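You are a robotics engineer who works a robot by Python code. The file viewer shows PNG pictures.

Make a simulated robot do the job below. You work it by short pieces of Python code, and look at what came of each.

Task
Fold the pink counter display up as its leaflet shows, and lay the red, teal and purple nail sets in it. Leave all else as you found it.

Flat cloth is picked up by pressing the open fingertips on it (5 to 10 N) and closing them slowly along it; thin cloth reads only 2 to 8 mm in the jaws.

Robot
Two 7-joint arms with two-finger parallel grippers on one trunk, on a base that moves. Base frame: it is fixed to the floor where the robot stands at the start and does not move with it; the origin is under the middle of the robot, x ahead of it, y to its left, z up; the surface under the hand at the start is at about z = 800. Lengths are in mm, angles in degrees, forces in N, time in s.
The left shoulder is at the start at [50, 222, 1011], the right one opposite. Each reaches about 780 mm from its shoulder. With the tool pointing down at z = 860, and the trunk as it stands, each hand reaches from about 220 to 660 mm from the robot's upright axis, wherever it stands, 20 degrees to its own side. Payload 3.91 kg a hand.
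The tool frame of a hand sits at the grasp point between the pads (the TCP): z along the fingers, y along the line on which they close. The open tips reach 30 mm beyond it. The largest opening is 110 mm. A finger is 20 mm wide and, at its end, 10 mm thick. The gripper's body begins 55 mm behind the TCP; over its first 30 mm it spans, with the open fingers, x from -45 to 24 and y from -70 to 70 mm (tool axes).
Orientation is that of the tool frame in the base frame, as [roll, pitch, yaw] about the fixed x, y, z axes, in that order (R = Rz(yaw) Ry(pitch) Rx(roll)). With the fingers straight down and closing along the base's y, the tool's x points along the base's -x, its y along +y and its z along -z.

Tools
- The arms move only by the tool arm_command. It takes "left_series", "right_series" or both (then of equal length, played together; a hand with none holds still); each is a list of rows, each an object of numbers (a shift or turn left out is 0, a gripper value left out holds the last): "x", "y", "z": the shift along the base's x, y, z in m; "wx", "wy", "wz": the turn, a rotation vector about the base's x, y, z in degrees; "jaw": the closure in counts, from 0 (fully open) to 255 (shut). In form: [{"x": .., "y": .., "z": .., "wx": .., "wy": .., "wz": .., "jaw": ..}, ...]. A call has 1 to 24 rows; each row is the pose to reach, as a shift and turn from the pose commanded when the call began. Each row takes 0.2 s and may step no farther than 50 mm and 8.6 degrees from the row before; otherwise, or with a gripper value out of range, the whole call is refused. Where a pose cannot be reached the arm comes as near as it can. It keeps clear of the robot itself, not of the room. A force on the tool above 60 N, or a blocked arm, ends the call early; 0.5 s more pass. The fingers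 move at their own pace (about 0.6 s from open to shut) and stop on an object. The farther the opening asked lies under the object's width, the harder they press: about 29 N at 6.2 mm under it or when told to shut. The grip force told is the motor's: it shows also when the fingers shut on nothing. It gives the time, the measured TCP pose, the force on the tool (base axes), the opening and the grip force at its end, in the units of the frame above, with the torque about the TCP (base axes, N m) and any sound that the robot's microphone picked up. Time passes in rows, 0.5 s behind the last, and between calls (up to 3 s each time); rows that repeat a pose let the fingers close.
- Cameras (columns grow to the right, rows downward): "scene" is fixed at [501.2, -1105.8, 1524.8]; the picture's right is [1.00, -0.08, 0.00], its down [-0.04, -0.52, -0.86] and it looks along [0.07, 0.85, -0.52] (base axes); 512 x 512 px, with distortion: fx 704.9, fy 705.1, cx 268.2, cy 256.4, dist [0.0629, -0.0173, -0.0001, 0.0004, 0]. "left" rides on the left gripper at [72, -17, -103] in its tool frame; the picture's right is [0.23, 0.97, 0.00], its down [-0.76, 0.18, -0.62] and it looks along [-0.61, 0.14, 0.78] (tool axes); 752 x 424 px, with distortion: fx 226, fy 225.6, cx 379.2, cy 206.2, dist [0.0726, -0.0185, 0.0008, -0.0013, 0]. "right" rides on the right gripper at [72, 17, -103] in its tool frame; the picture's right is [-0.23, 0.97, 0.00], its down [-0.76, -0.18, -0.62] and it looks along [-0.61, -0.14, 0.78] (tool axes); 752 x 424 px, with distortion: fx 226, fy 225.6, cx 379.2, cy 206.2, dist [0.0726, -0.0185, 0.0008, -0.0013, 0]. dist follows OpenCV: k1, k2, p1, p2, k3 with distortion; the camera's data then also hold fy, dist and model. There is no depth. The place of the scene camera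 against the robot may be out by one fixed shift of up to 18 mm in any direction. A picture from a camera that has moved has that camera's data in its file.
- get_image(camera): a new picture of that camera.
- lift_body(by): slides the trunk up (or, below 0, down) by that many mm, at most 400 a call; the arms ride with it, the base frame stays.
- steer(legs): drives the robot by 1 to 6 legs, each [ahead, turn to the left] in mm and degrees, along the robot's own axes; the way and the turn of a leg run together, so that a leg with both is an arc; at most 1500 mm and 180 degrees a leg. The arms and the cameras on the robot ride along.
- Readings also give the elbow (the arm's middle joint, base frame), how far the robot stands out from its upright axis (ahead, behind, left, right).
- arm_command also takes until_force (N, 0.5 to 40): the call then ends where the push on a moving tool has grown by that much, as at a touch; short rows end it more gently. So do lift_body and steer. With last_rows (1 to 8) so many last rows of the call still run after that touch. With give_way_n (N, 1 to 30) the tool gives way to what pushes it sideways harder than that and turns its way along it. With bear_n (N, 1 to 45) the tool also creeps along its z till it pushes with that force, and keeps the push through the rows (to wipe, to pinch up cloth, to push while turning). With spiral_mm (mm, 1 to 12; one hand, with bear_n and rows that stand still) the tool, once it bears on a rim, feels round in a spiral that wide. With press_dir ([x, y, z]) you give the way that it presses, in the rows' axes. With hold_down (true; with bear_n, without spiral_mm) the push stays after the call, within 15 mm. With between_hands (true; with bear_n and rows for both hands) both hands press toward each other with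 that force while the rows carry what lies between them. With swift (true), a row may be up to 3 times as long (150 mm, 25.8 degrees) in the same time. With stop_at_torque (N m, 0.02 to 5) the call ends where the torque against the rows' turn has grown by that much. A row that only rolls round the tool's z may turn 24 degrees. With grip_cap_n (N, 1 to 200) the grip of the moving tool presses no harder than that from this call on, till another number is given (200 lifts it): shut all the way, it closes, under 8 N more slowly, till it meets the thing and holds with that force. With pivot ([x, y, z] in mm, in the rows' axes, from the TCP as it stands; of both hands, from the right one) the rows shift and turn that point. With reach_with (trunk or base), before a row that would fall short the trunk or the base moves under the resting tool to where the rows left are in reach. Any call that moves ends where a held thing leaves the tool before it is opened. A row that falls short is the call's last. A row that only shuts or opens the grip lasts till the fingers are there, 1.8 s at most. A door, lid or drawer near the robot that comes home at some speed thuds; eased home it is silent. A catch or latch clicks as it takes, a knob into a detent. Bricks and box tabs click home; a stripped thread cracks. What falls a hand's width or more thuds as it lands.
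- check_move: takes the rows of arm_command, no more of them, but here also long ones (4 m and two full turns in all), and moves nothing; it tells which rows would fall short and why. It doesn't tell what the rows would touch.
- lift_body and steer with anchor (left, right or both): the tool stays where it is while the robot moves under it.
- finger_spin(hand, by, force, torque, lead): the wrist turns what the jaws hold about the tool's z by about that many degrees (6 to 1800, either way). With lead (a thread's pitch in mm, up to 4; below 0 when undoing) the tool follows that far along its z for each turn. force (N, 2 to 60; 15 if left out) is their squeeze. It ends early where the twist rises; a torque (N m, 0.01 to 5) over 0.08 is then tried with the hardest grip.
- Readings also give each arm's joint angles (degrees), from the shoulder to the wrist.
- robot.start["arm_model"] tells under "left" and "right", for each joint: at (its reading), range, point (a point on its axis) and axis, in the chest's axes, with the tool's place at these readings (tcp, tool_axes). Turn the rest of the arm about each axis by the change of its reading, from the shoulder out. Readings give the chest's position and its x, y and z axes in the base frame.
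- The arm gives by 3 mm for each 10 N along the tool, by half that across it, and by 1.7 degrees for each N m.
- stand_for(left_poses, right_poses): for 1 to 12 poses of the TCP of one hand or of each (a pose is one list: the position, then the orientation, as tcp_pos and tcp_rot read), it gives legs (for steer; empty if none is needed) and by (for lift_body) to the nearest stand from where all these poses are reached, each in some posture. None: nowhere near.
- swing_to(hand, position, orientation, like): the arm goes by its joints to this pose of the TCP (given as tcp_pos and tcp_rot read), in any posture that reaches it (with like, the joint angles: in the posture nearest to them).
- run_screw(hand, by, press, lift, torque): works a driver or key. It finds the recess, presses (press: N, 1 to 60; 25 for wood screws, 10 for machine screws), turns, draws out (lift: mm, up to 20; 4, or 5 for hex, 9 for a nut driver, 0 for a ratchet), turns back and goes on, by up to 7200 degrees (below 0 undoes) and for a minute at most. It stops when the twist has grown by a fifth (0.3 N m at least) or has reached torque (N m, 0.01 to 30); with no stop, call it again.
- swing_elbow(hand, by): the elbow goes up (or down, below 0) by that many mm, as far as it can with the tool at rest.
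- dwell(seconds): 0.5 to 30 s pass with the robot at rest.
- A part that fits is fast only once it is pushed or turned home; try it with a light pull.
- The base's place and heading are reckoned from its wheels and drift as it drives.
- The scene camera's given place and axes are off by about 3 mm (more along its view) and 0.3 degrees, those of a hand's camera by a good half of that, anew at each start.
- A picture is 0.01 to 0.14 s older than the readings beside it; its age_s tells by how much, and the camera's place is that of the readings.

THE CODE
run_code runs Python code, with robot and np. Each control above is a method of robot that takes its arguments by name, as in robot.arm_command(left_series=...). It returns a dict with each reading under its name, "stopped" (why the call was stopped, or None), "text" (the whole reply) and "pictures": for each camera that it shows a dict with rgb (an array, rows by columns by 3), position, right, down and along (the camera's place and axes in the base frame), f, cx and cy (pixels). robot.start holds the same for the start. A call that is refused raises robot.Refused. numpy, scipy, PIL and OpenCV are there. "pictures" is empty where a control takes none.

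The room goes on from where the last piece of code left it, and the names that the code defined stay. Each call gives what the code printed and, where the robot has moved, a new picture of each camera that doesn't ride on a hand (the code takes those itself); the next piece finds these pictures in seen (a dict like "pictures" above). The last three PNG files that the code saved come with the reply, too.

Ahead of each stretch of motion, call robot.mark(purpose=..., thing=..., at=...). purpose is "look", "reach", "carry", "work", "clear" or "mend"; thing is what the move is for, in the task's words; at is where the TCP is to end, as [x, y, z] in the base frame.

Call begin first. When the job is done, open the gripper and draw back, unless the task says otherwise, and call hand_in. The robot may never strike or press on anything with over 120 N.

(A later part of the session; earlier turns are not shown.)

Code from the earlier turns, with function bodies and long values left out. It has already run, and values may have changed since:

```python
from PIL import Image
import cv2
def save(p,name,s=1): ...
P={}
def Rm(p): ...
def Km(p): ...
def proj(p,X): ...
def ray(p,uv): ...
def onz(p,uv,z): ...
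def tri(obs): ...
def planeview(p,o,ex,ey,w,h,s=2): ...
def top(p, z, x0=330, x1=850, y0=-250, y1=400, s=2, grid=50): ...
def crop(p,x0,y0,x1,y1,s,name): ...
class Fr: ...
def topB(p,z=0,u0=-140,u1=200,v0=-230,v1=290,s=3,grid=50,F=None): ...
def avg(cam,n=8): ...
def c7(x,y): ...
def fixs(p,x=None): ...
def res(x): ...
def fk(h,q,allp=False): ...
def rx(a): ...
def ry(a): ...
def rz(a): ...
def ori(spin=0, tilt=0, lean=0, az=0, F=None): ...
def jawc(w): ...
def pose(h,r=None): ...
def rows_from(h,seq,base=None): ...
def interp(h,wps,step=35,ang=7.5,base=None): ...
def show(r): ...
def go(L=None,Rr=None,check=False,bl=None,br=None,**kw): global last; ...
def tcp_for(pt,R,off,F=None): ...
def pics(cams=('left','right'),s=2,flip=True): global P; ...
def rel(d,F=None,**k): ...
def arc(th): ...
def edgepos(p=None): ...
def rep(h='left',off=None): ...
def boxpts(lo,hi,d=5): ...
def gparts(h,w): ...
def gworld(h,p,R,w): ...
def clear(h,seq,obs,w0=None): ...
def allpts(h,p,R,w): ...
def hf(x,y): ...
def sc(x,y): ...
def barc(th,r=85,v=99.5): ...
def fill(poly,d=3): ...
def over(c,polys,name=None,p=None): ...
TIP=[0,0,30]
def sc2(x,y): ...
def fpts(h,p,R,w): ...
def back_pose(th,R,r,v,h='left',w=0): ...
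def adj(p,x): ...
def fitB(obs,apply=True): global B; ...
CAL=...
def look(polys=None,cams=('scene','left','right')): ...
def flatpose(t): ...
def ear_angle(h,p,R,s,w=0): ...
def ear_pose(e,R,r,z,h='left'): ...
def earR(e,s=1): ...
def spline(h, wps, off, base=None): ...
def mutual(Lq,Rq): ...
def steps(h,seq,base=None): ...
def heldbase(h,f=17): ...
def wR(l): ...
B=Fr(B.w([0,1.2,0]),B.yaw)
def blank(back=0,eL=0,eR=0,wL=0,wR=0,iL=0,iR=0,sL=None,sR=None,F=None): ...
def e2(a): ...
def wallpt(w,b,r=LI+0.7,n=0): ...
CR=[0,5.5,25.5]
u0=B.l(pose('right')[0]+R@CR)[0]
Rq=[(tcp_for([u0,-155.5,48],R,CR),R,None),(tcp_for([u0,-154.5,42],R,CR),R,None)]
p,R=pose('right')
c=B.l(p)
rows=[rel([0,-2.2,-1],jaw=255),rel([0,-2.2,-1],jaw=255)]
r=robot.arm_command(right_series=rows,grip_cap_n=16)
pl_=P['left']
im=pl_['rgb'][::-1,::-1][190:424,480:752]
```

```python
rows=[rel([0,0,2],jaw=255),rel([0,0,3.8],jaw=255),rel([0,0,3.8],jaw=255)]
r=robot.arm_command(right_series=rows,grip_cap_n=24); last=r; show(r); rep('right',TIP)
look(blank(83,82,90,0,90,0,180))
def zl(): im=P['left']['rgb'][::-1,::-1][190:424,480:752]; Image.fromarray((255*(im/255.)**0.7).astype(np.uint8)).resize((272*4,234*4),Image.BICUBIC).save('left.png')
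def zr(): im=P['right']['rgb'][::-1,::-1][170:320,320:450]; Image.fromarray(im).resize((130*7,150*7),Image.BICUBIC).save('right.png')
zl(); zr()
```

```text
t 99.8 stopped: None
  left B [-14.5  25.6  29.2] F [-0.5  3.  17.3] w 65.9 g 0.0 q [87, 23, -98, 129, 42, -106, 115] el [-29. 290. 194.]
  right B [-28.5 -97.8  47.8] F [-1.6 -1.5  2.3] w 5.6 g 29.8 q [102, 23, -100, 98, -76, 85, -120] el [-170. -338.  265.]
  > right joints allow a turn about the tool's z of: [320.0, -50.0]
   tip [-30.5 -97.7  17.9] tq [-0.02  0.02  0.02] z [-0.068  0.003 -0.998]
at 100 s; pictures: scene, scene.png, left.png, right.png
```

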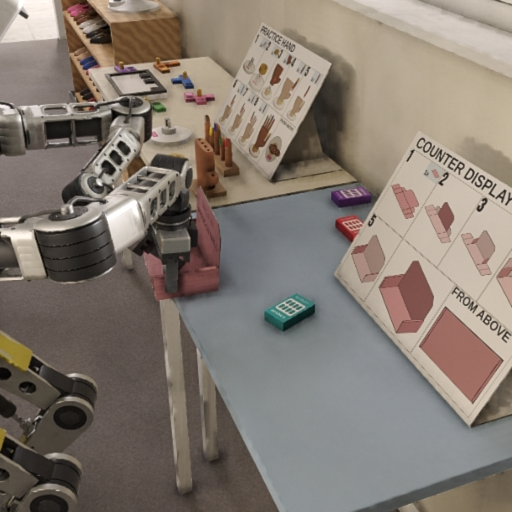

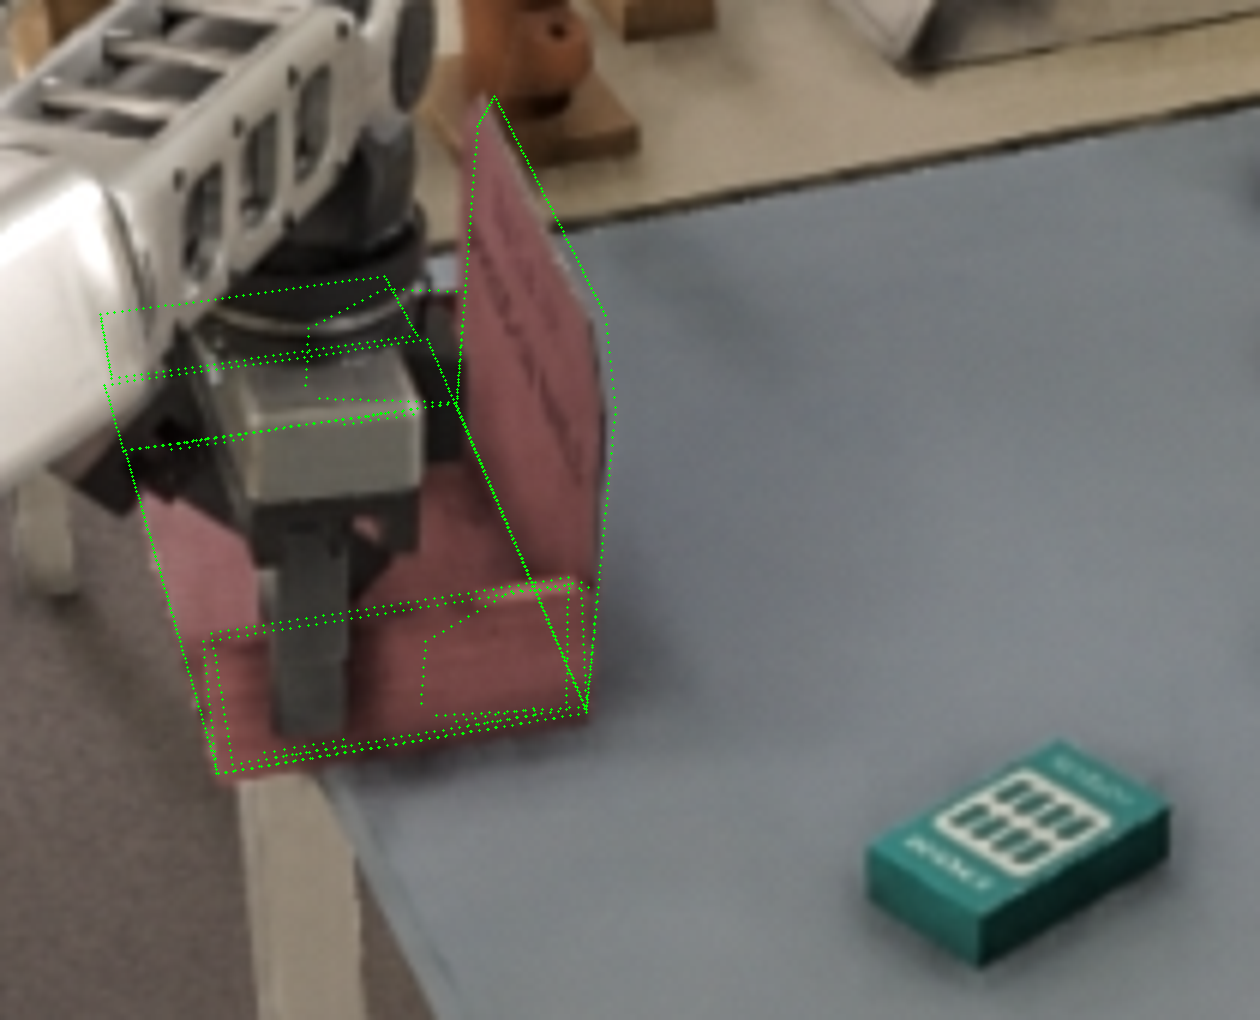

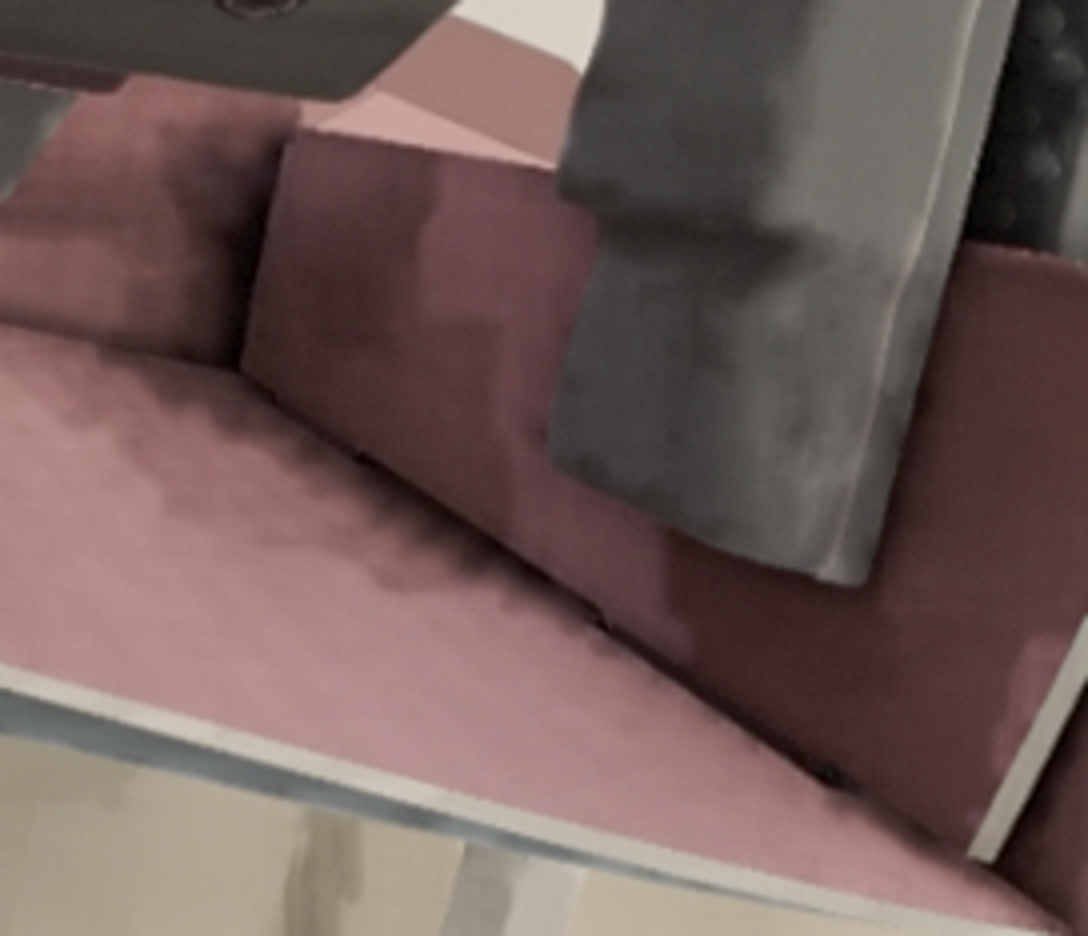

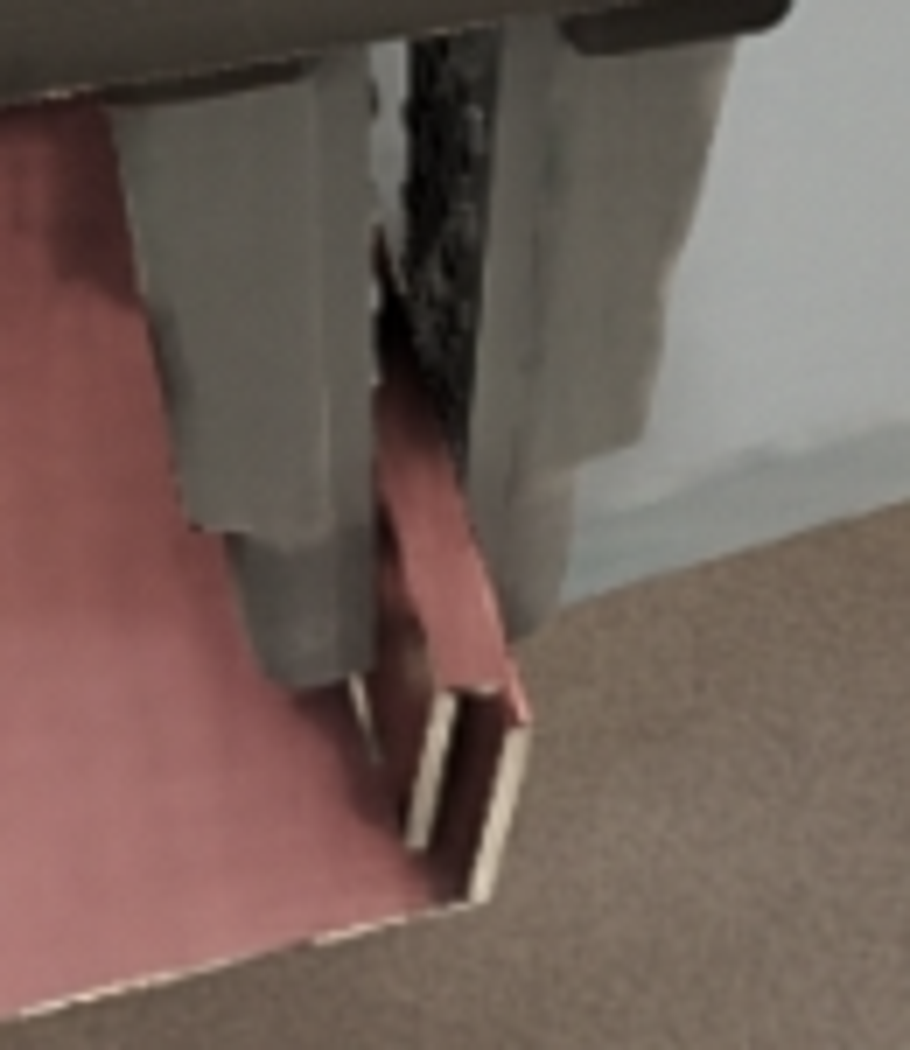

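```python
print(last['text']); print([k for k in last if 'sound' in k or 'hear' in k])
r=robot.arm_command(right_series=[rel([0,0,0],jaw=jawc(14))]); last=r; show(r); rep('right',TIP)
look(blank(85,82,90,0,90,0,180)); zl(); zr()
```

```text
time: 99.8
left_tcp_pos: [401.1, 68.2, 829.2]
left_tcp_rot: [-180.0, 45.2, -167.6]
left_force: [-1.1, 2.8, 17.3]
left_still pressing with: 18
left_torque: [0.18, -0.23, 0.0]
left_grip_width: 65.9
left_grasp_force: 0.0
left_joint angles: [87.1, 23.2, -98.0, 128.7, 41.9, -105.5, 114.7]
left_elbow: [331.4, 323.2, 994.5]
right_tcp_pos: [413.4, -55.4, 847.8]
right_tcp_rot: [179.8, -3.9, -167.8]
right_force: [-1.2, -1.8, 2.3]
right_torque: [-0.02, 0.02, 0.02]
right_grip_width: 5.6
right_grasp_force: 29.8
right_joint angles: [102.3, 23.1, -100.2, 97.7, -75.8, 85.2, -119.6]
right_elbow: [325.5, -319.8, 1064.8]
right joints allow a turn about the tool's z of: [320.0, -50.0]
trunk travel left (down, up): [-251.0, 231.0]
robot x, y, heading: [2.5, 3.4, -0.2]
stands out: [472.0, 293.0, 380.0, 381.0]
chest position: [-0.8, -0.4, 1010.3]
chest axes: [[1.0, 0.0, 0.0016], [0.0, 1.0, 0.0001], [-0.0016, -0.0001, 1.0]]
[]
t 100.7 stopped: None
  left B [-14.5  25.6  29.2] F [-0.3  2.3 18.4] w 65.9 g 0.0 q [87, 23, -98, 129, 42, -106, 115] el [-29. 290. 194.]
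  right B [-27.4 -97.1  46.7] F [-0.4  0.5 -0.8] w 14.1 g 0.8 q [102, 23, -100, 98, -76, 85, -120] el [-169. -335.  264.]
  > left_mean force: [-1.18, 2.08, 18.04]
  > right_mean force: [-0.4, 0.21, 0.47]
  > right joints allow a turn about the tool's z of: [320.0, -50.0]
   tip [-29.6 -97.   16.8] tq [ 0.05  0.01 -0.01] z [-0.071  0.005 -0.997]
at 101 s; pictures: scene, scene.png, left.png, right.png
```

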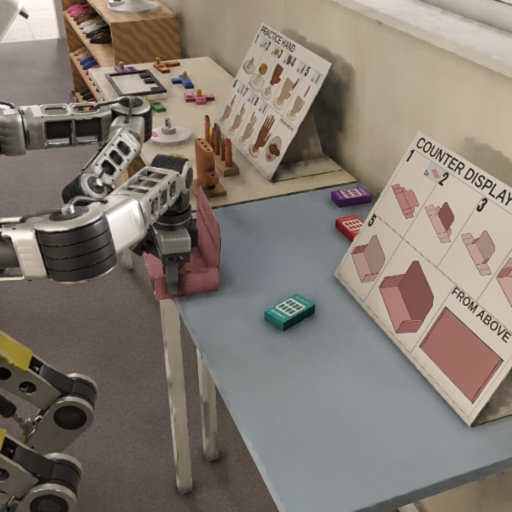

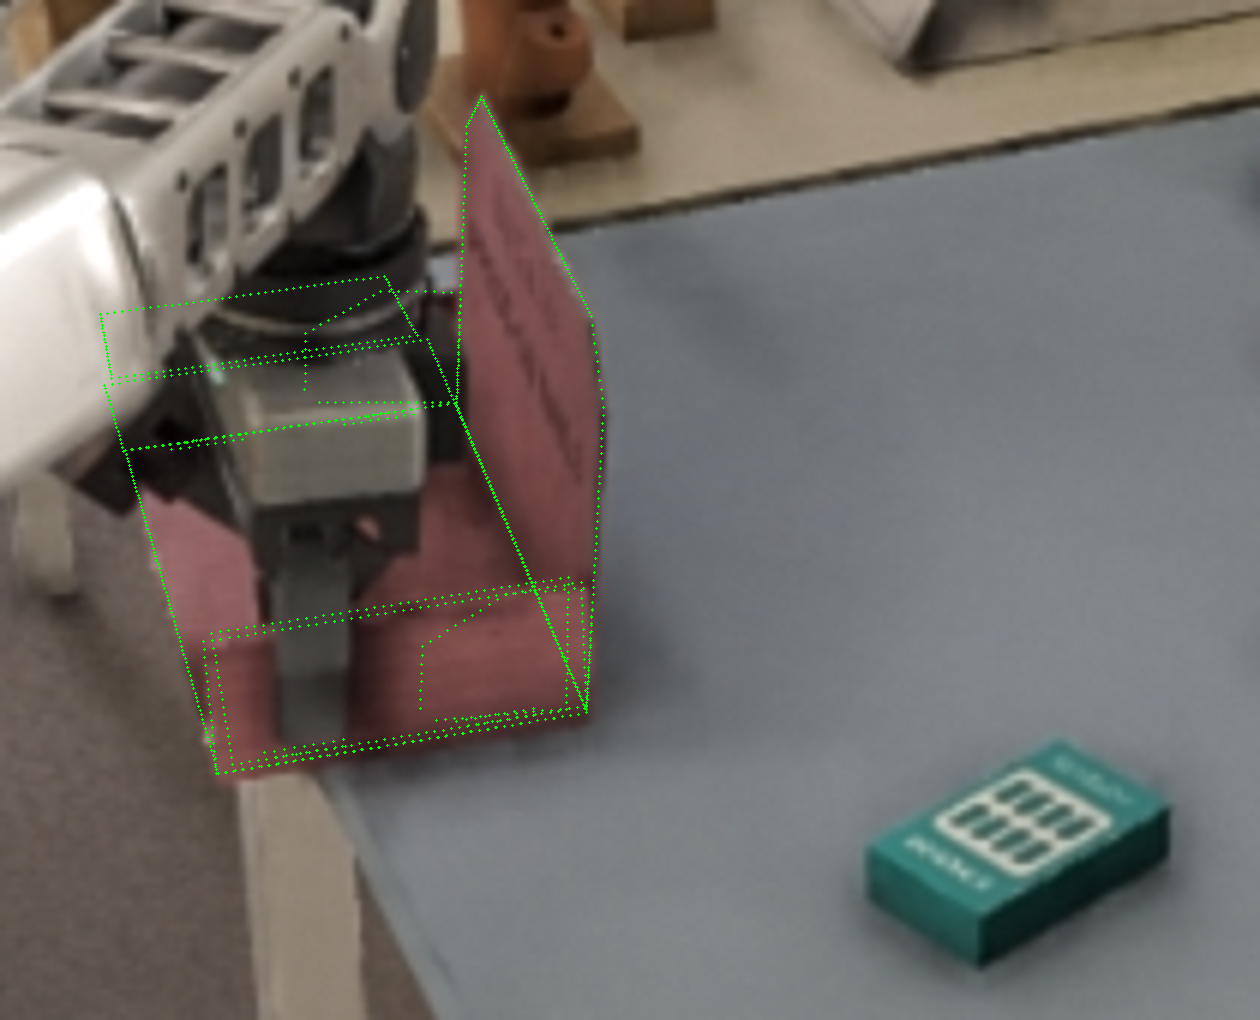

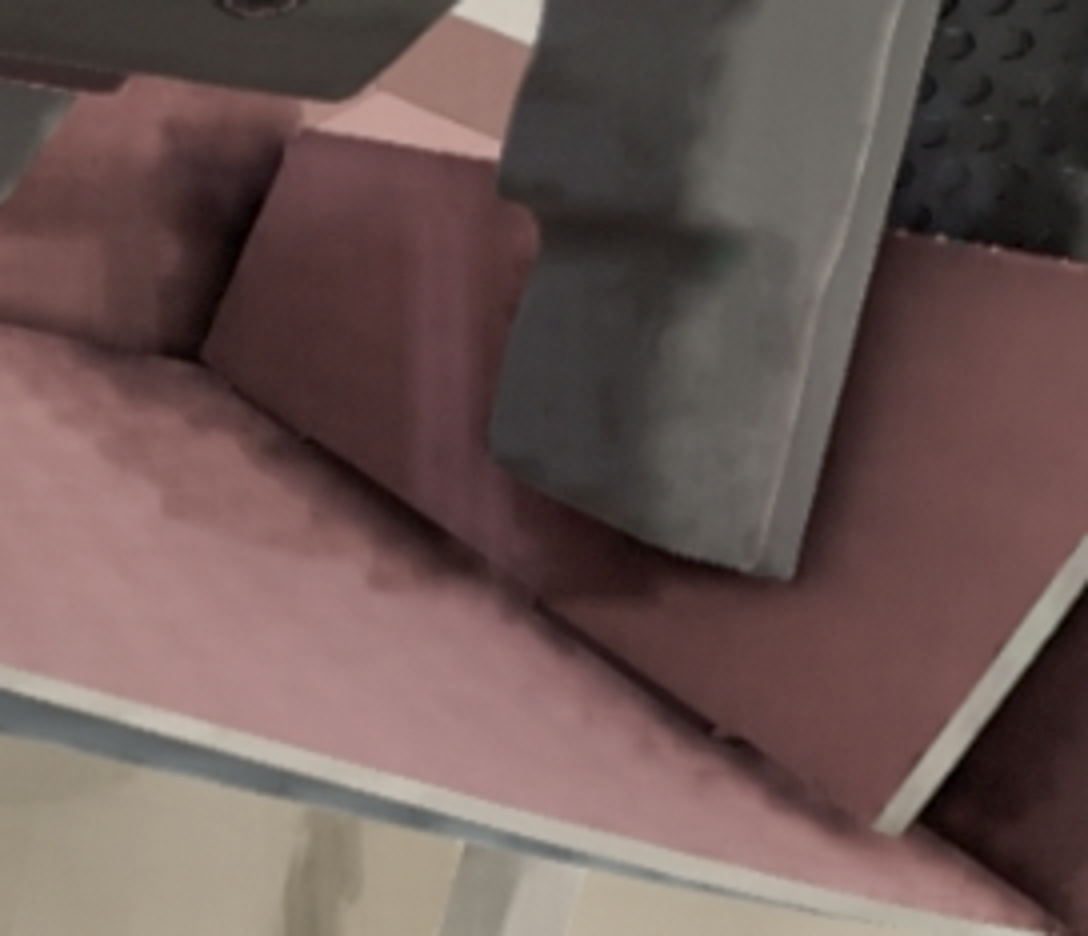

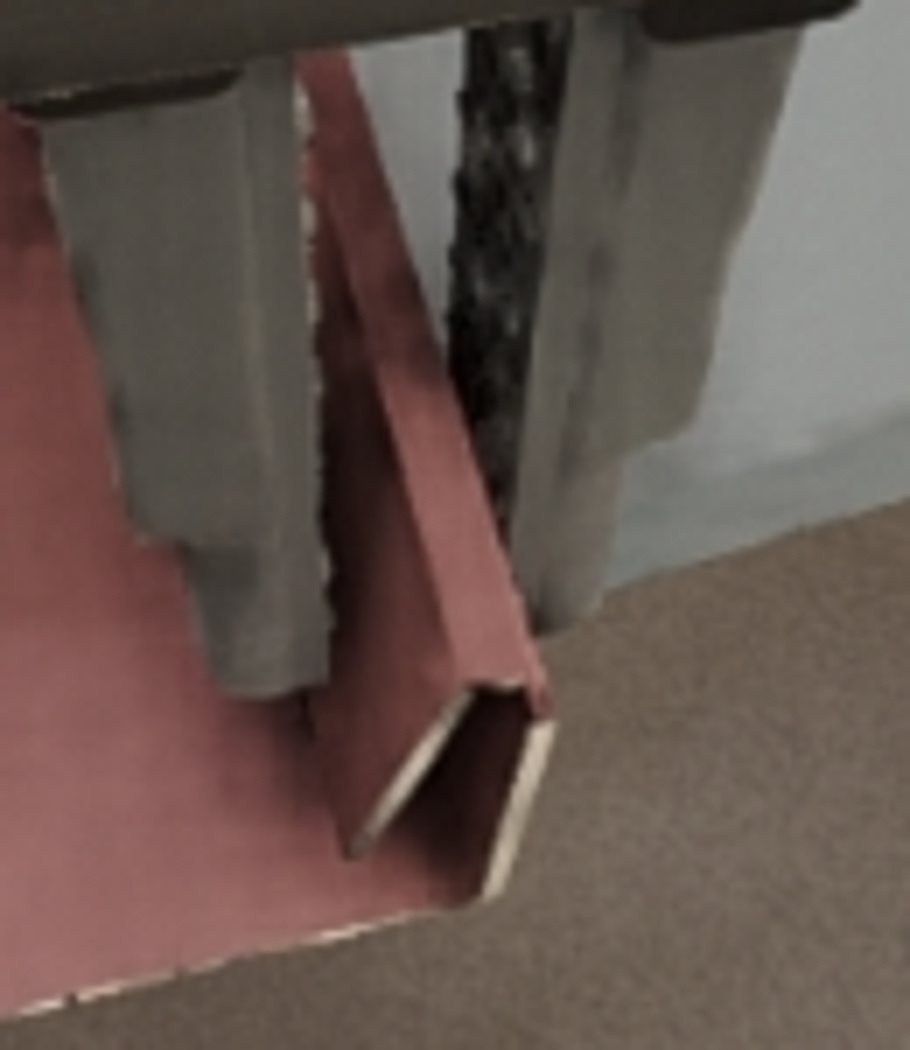

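```python
look()
print(last['text'])
```

```text
time: 100.7
left_tcp_pos: [401.1, 68.2, 829.2]
left_tcp_rot: [-180.0, 45.2, -167.6]
left_force: [-0.8, 2.2, 18.4]
left_mean force: [-1.18, 2.08, 18.04]
left_still pressing with: 18
left_torque: [0.18, -0.22, -0.06]
left_grip_width: 65.9
left_grasp_force: 0.0
left_joint angles: [87.1, 23.1, -98.0, 128.7, 41.9, -105.5, 114.7]
left_elbow: [331.4, 323.2, 994.5]
right_tcp_pos: [414.3, -54.5, 846.7]
right_tcp_rot: [179.7, -4.1, -167.8]
right_force: [-0.5, 0.4, -0.8]
right_mean force: [-0.4, 0.21, 0.47]
right_torque: [0.05, 0.02, -0.01]
right_grip_width: 14.1
right_grasp_force: 0.8
right_joint angles: [102.2, 22.9, -100.2, 97.5, -75.7, 85.2, -119.7]
right_elbow: [325.9, -317.2, 1063.8]
right joints allow a turn about the tool's z of: [320.0, -50.0]
trunk travel left (down, up): [-251.0, 231.0]
robot x, y, heading: [2.5, 3.4, -0.2]
stands out: [473.0, 293.0, 380.0, 380.0]
chest position: [-0.6, -0.3, 1010.3]
chest axes: [[1.0, 0.0, 0.0014], [0.0, 1.0, 0.0], [-0.0014, 0.0, 1.0]]
at 101 s; pictures: scene.png, left.png, right.png
```

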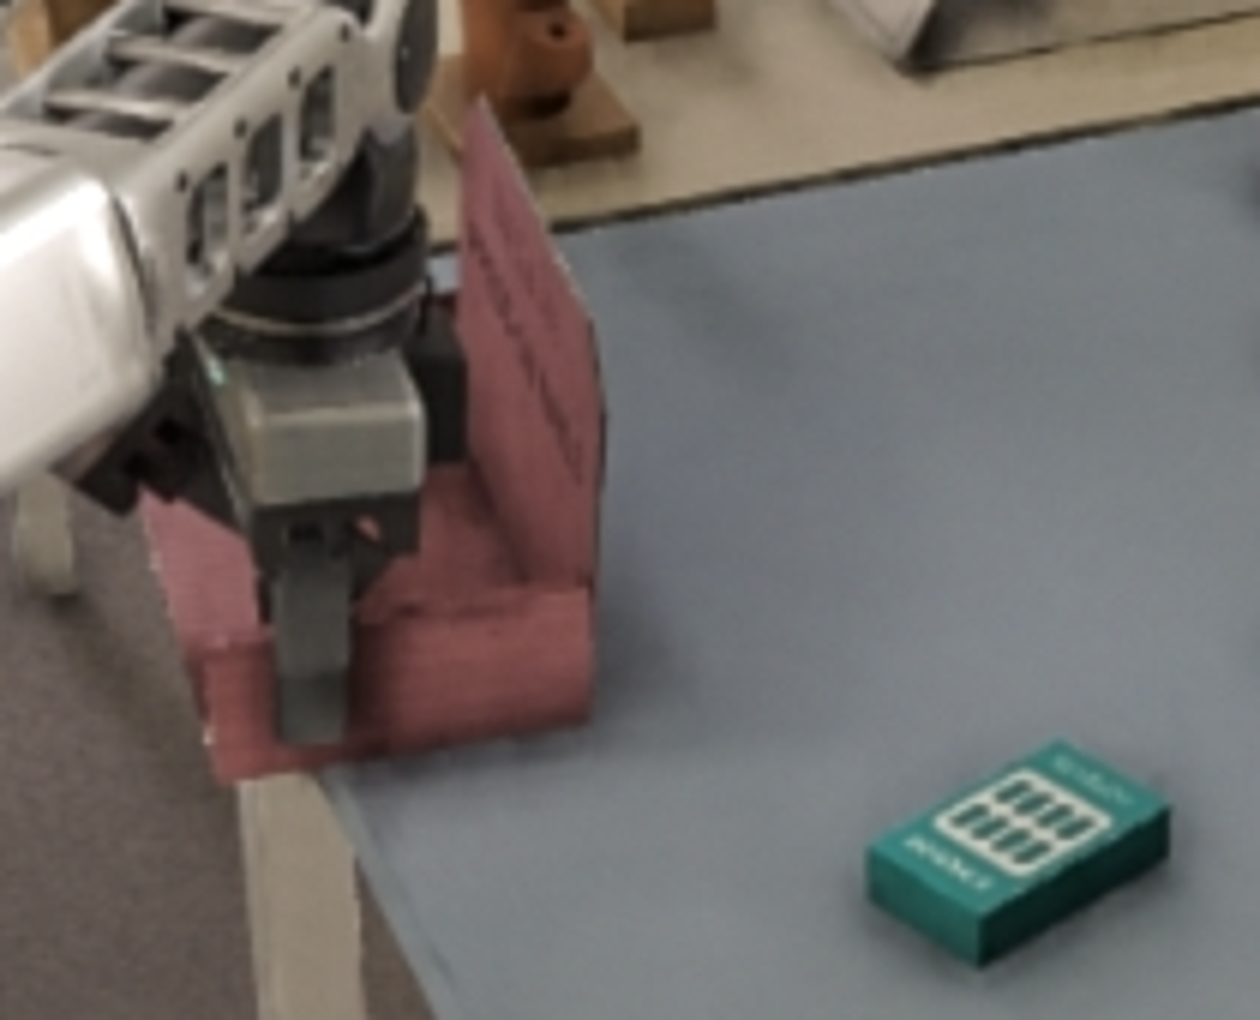

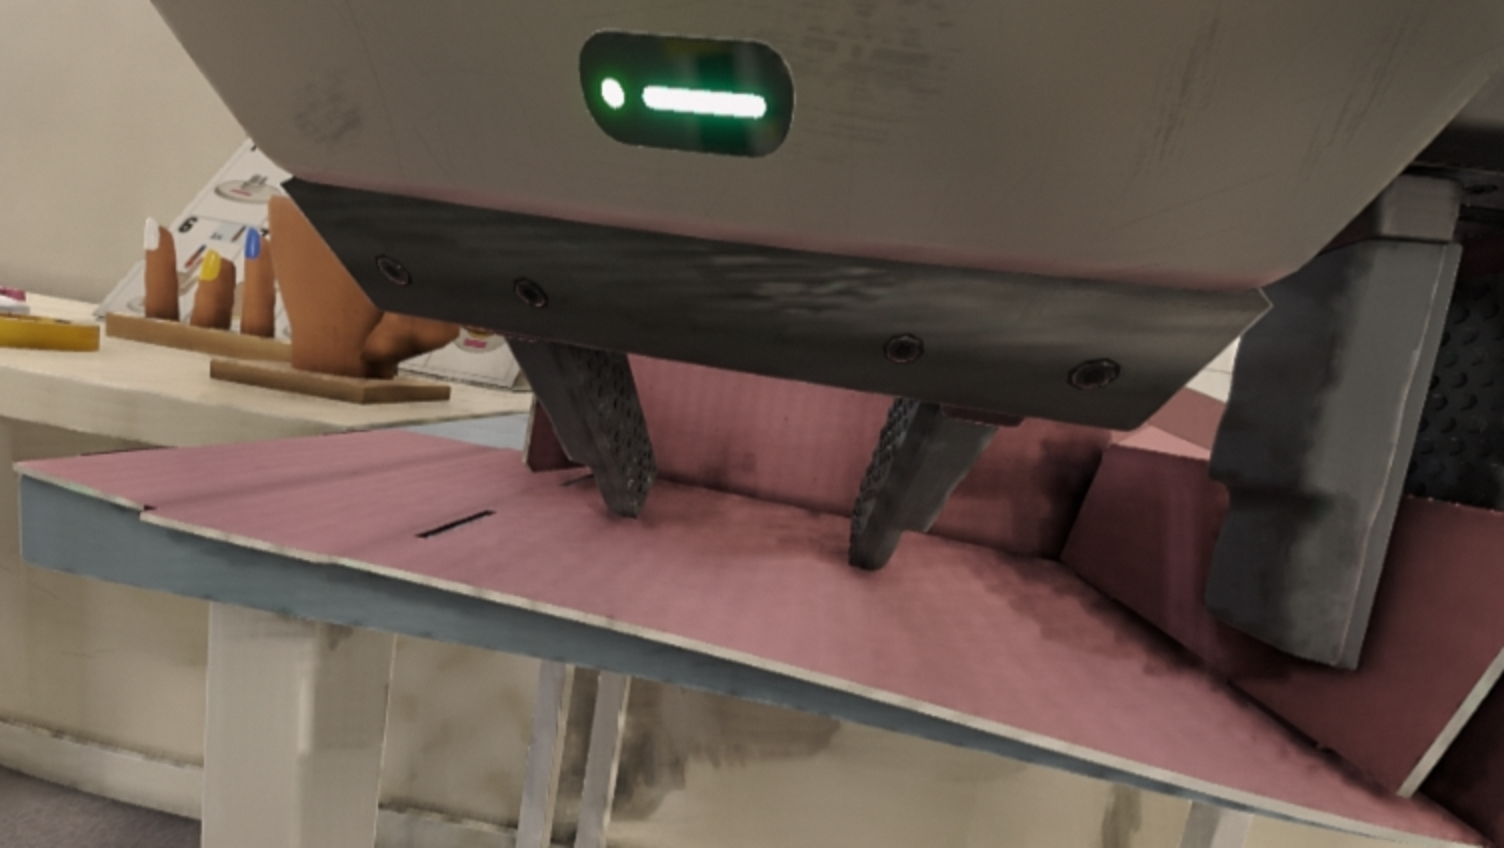

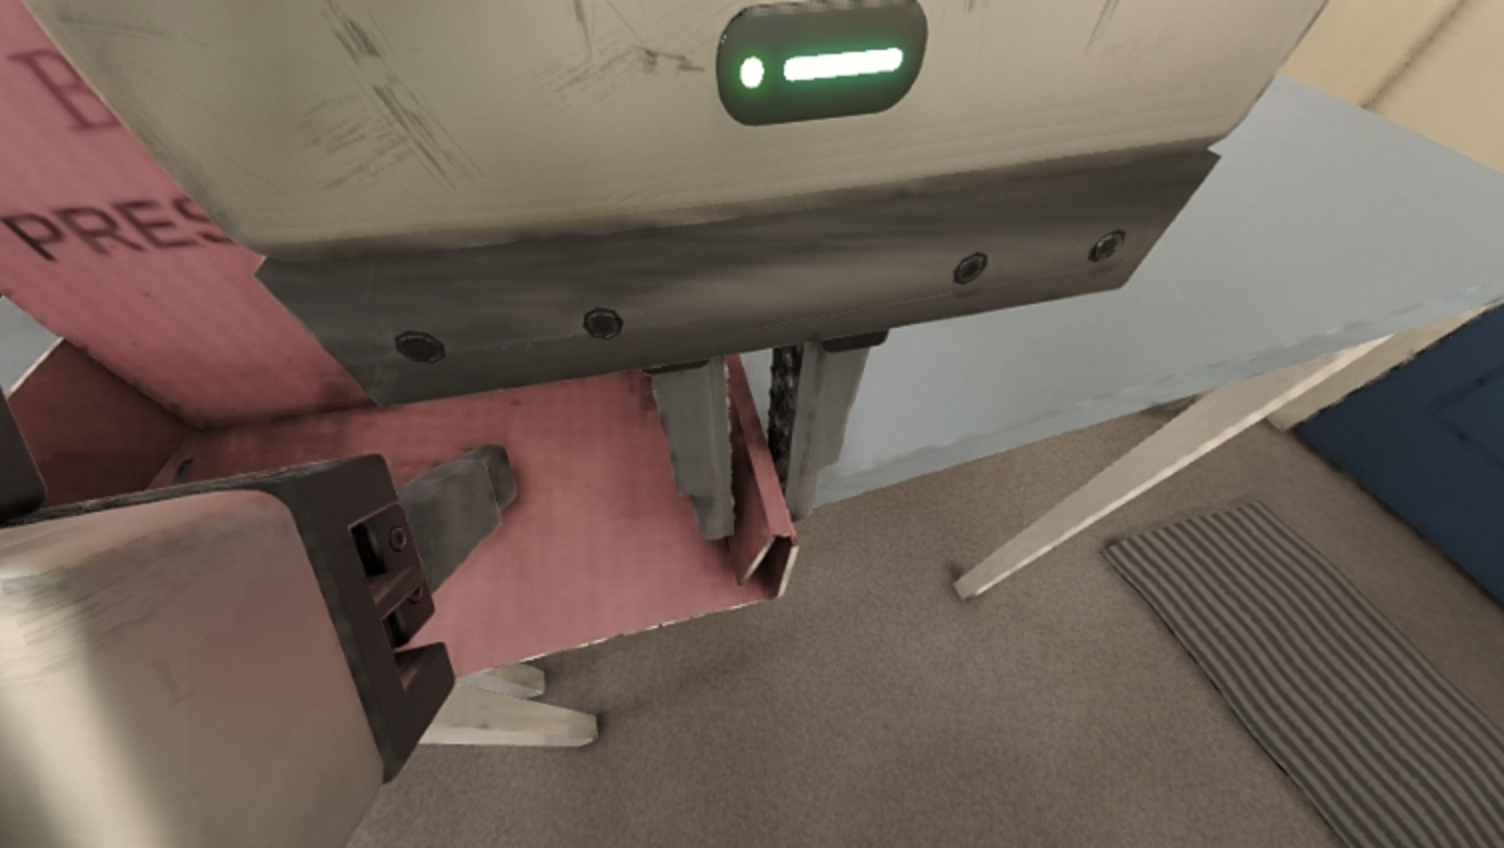

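```python
zl(); zr()
```

```text
at 101 s; pictures: left.png, right.png
```

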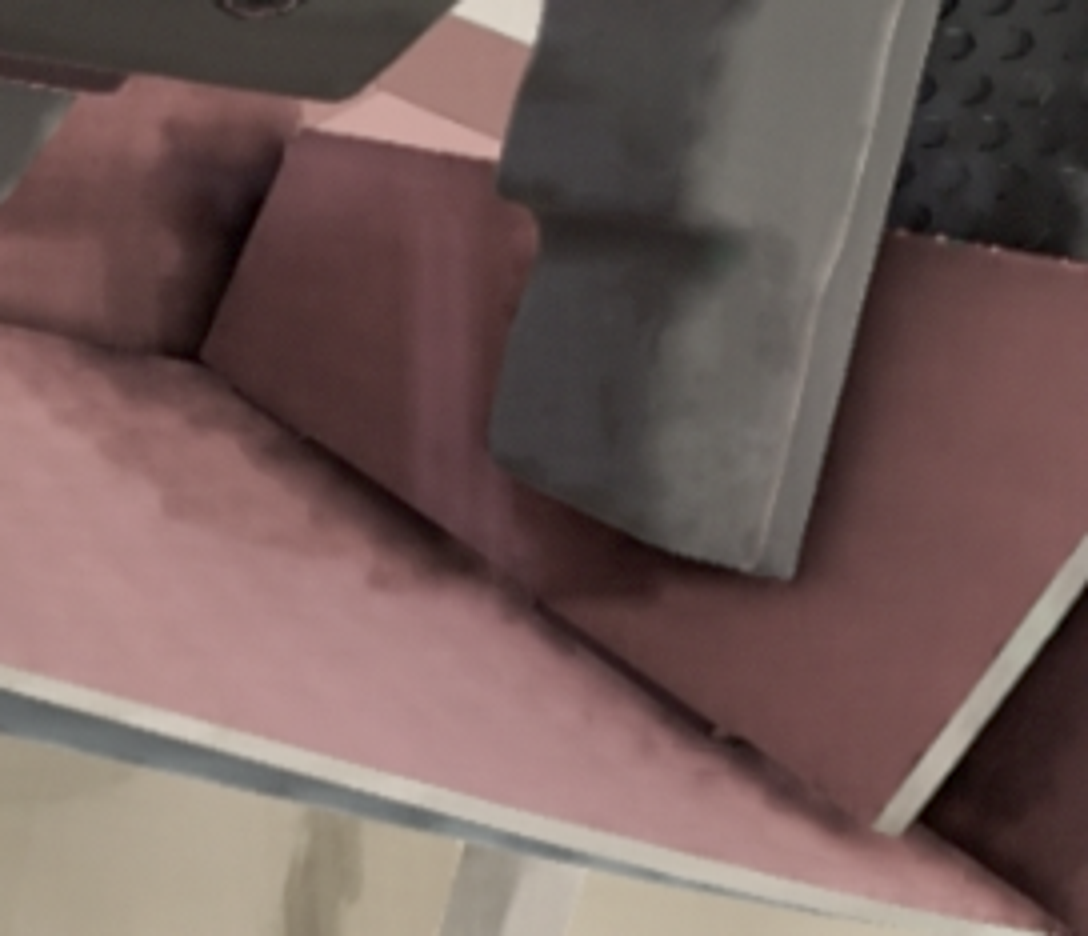

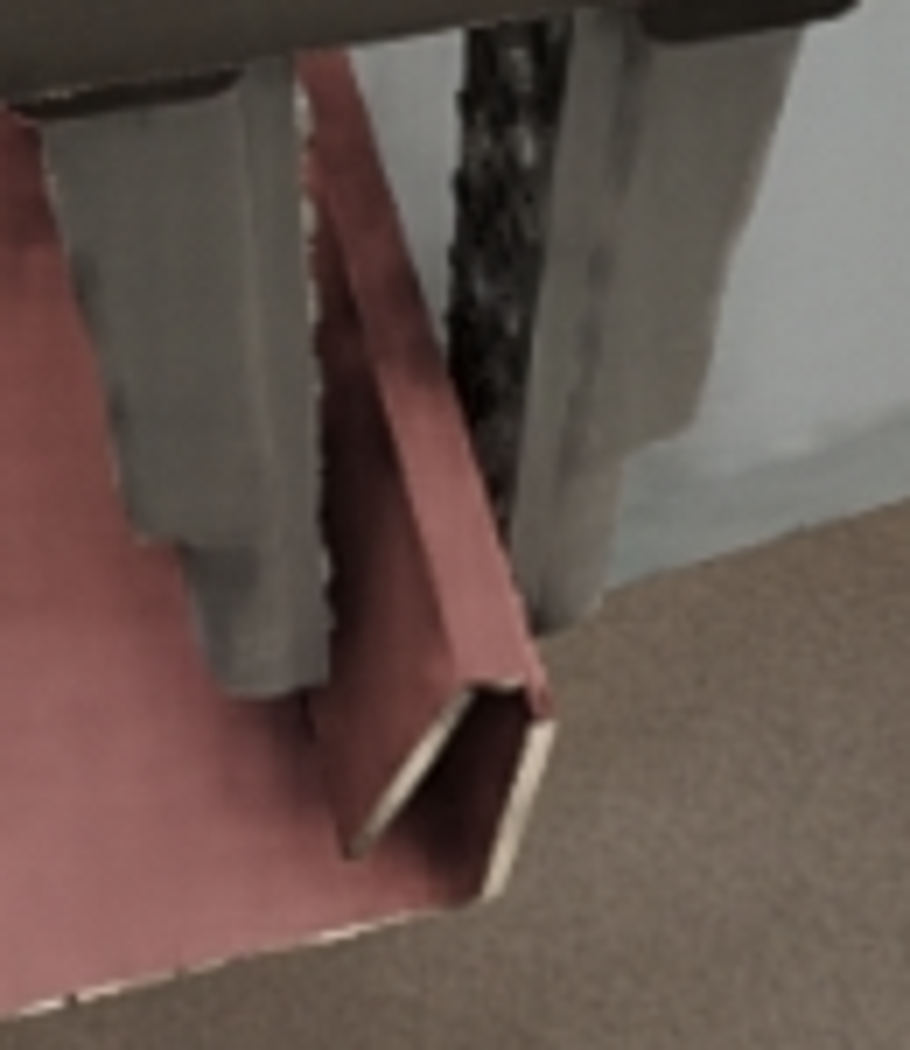

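```python
robot.mark(purpose="work",thing="pink counter display: press the right inner wall's tabs home",at=B.w([-27.4,-97.7,40]).round().tolist())
r=robot.arm_command(right_series=[rel([0,-0.6,0],jaw=255)]*3,grip_cap_n=10); last=r; show(r); rep('right',TIP)
look(cams=('left','right')); zl(); zr()
print([l for l in r['text'].split('\n') if 'sound' in l.lower()])
```

```text
t 102.1 stopped: None
  left B [-14.5  25.4  29.2] F [-0.8  1.2 18.3] w 65.9 g 0.0 q [87, 23, -98, 129, 42, -106, 115] el [-29. 290. 194.]
  right B [-26.7 -99.   48.4] F [-0.6  1.1  0.2] w 6.0 g 9.1 q [102, 23, -100, 98, -76, 85, -120] el [-171. -338.  269.]
  > left_mean force: [-0.98, 1.7, 18.32]
  > right_mean force: [-0.57, 0.6, 1.05]
  > right joints allow a turn about the tool's z of: [320.0, -50.0]
   tip [-28.8 -99.   18.5] tq [0.07 0.04 0.  ] z [-0.07  -0.    -0.998]
[]
at 102 s; pictures: scene, left.png, right.png
```

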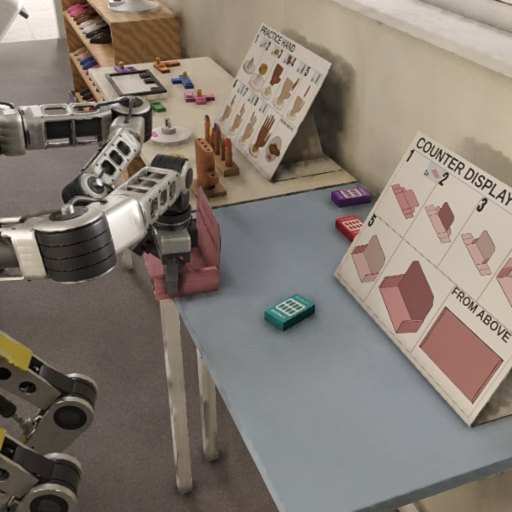

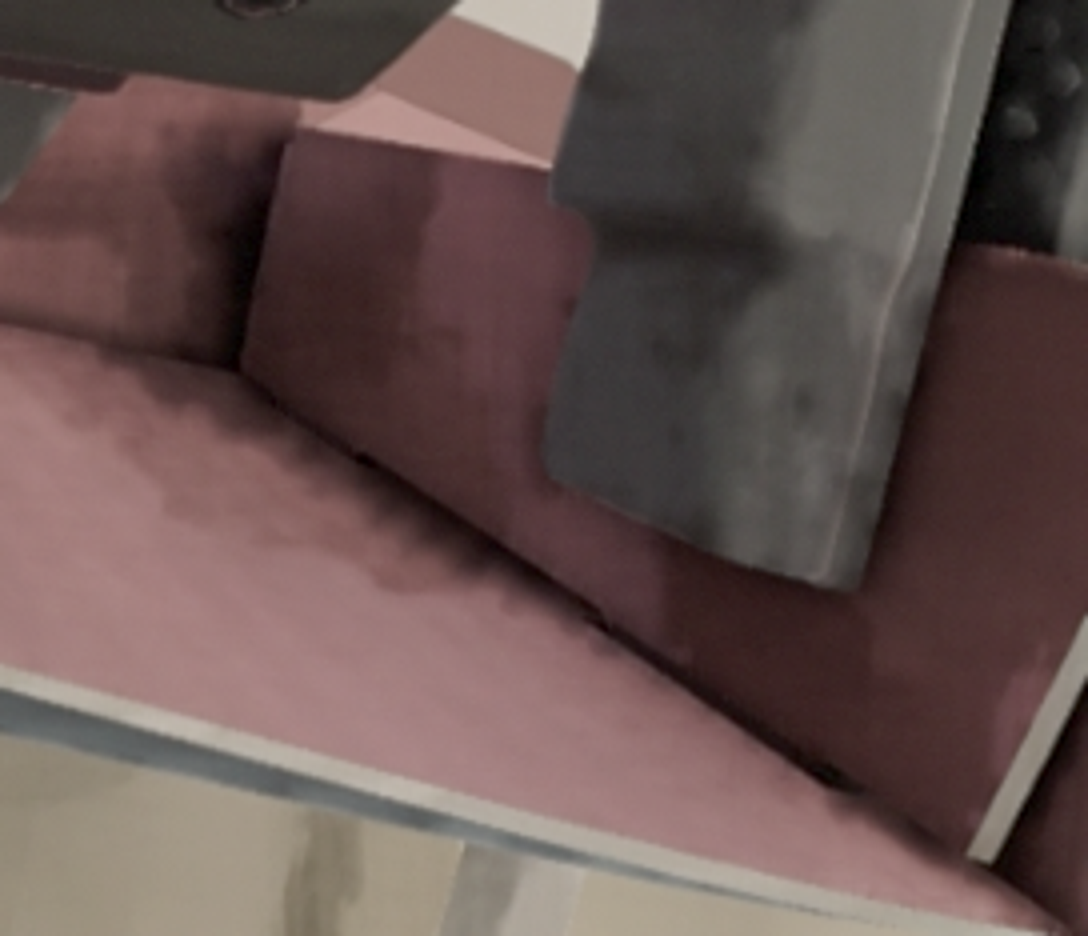

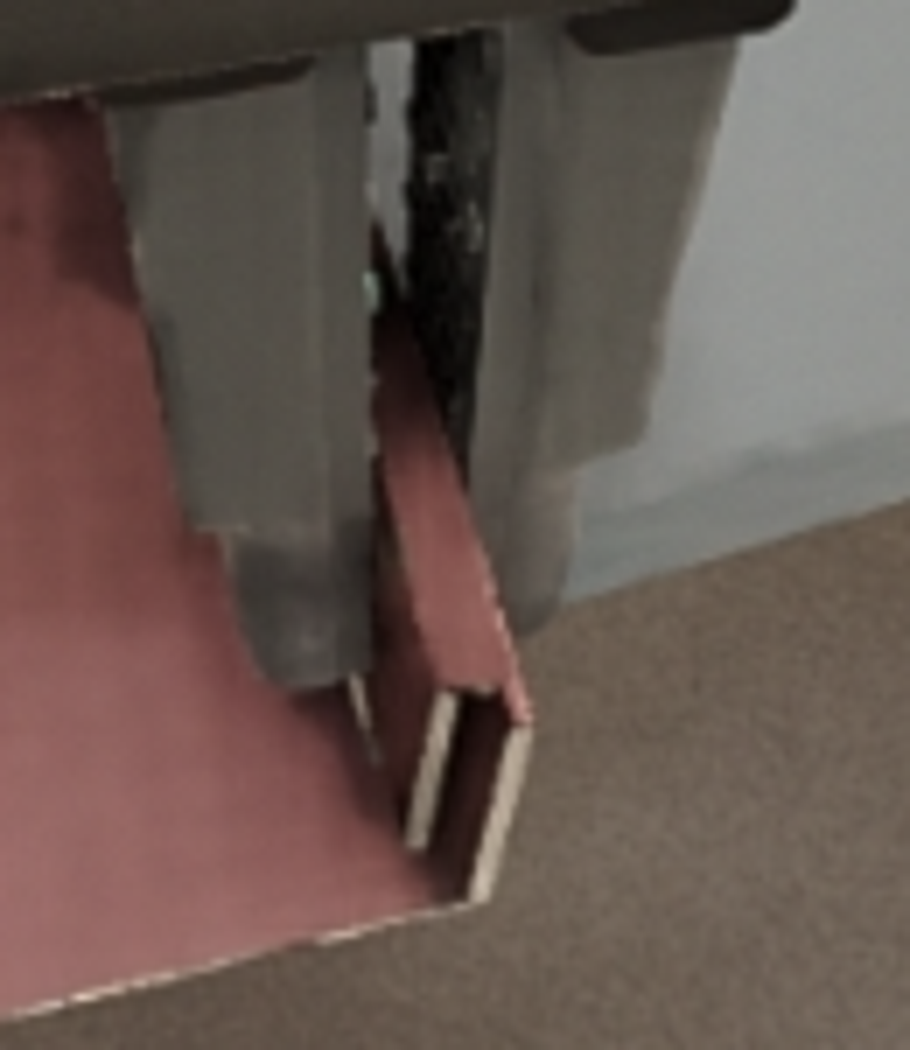

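```python
r=robot.arm_command(right_series=[rel([0,0.2*i,-2*i]) for i in range(1,5)],until_force=25); last=r; show(r); rep('right',TIP)
look(cams=('left','right')); zl(); zr()
print([l for l in r['text'].split('\n') if 'sound' in l.lower()])
```

```text
t 103.2 stopped: None
  left B [-14.5  25.4  29.1] F [ 0.3  1.2 17.7] w 65.9 g 0.0 q [87, 23, -98, 129, 42, -106, 115] el [-29. 290. 194.]
  right B [-27.4 -98.4  45.4] F [-0.2 -2.5 13.4] w 7.0 g 10.9 q [102, 23, -100, 98, -76, 85, -119] el [-168. -339.  270.]
  > right joints allow a turn about the tool's z of: [320.0, -50.0]
  > heard: click, click
   tip [-29.4 -98.4  15.5] tq [-0.14 -0.01  0.04] z [-0.066 -0.002 -0.998]
[]
at 103 s; pictures: scene, left.png, right.png
```

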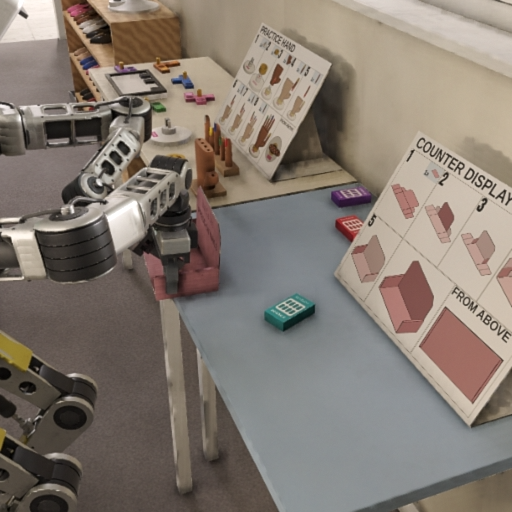

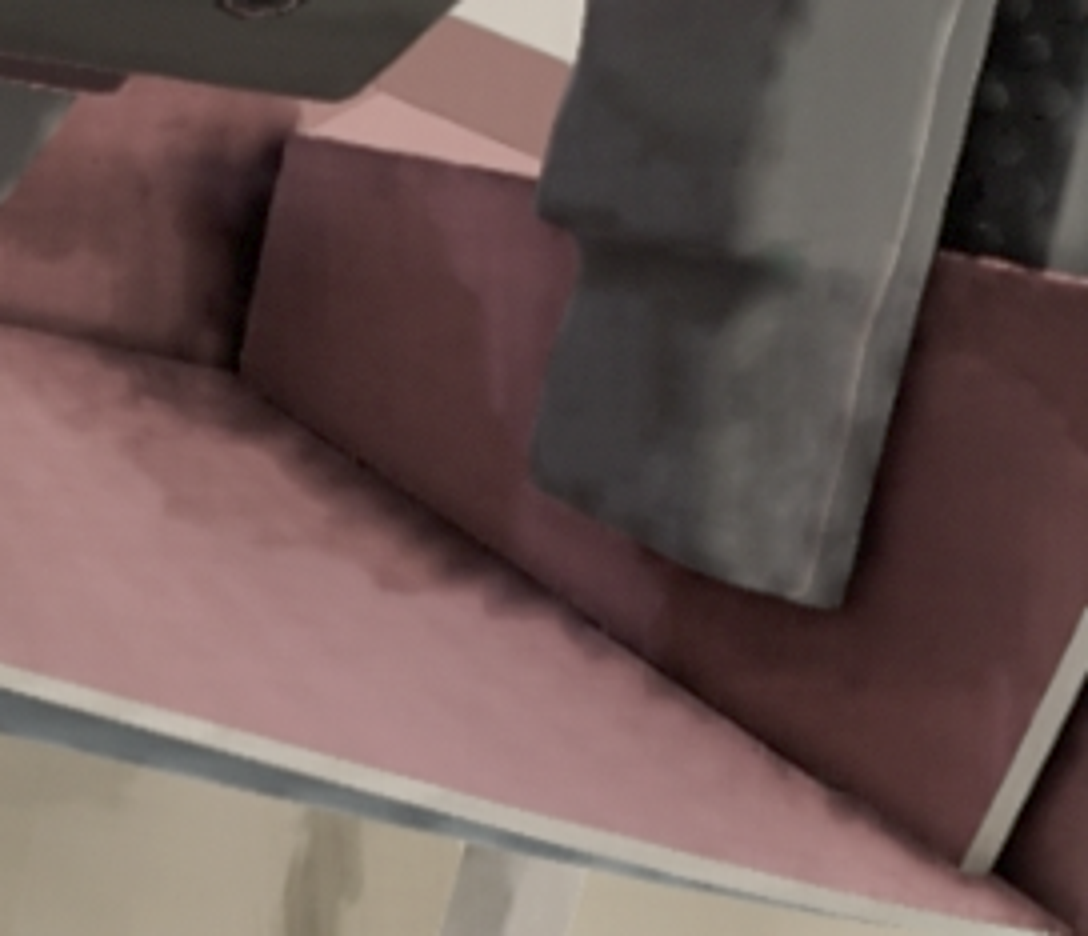

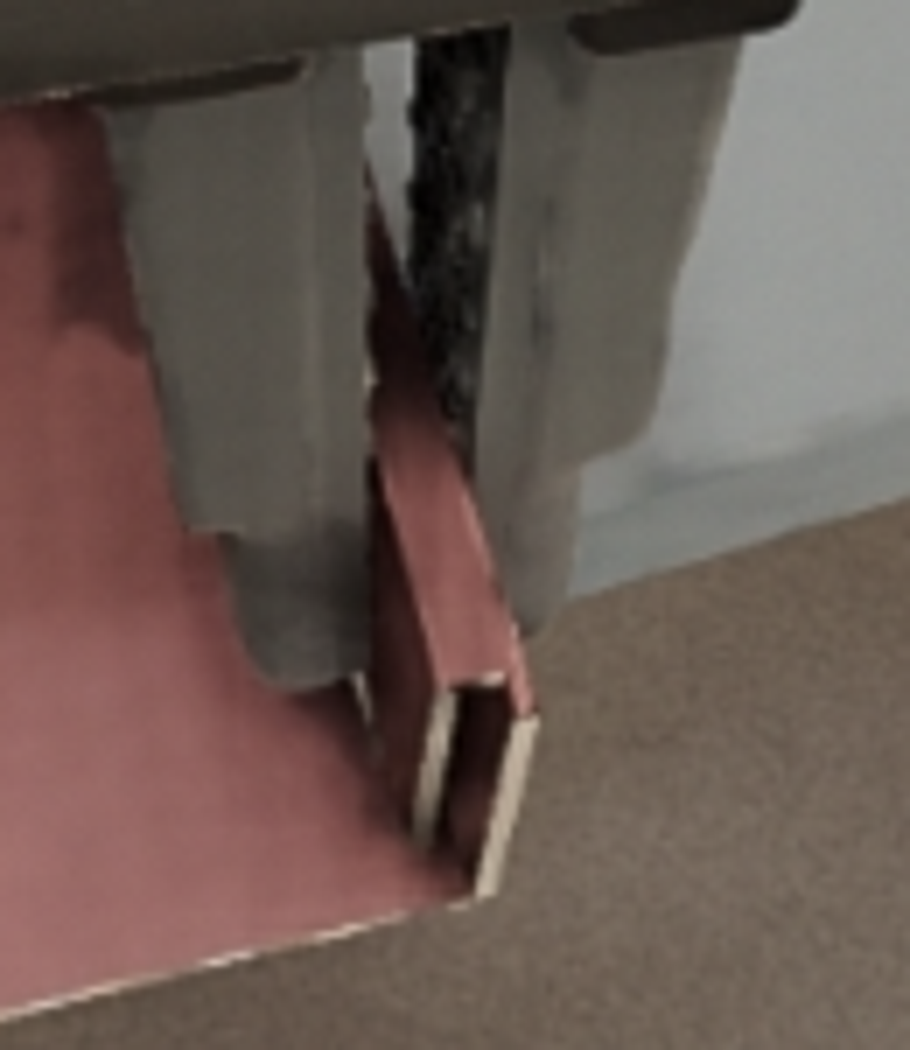

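```python
for c in ('left','right'): P[c]=adj(avg(c,4),CAL[c])
def zoom(c,x0,x1,y0,y1,s=8,g=0.7,polys=None,name=None):
    # coordinates in the flipped 1x picture
    p=P[c]; im=p['rgb'][::-1,::-1][y0:y1,x0:x1] if c!='scene' else p['rgb'][y0:y1,x0:x1]
    im=np.array(Image.fromarray((255*(im/255.)**g).astype(np.uint8)).resize(((x1-x0)*s,(y1-y0)*s),Image.BICUBIC))
    for k,v in (polys or {}).items():
        v=np.array(v); vv=np.concatenate([np.linspace(v[i],v[(i+1)%len(v)],10) for i in range(len(v))])
        q=np.array(proj(p,vv))
        if c!='scene': q=np.array([751,423])-q
        q=(q-[x0,y0]+0.5)*s-0.5
        cv2.polylines(im,[q.round().astype(np.int32)],False,(0,255,0),1)
    Image.fromarray(im).save((name or c)+'.png')
bl=blank(back=85,eL=82,eR=90,wR=90,iR=180)
zoom('left',230,340,170,280,9,polys={k:bl[k] for k in ('earL','slotL0','slotL1')})
zoom('right',0,130,150,260,9,polys={k:bl[k] for k in ('earL','slotL1','back')})
```

```text
at 103 s; pictures: left.png, right.png
```

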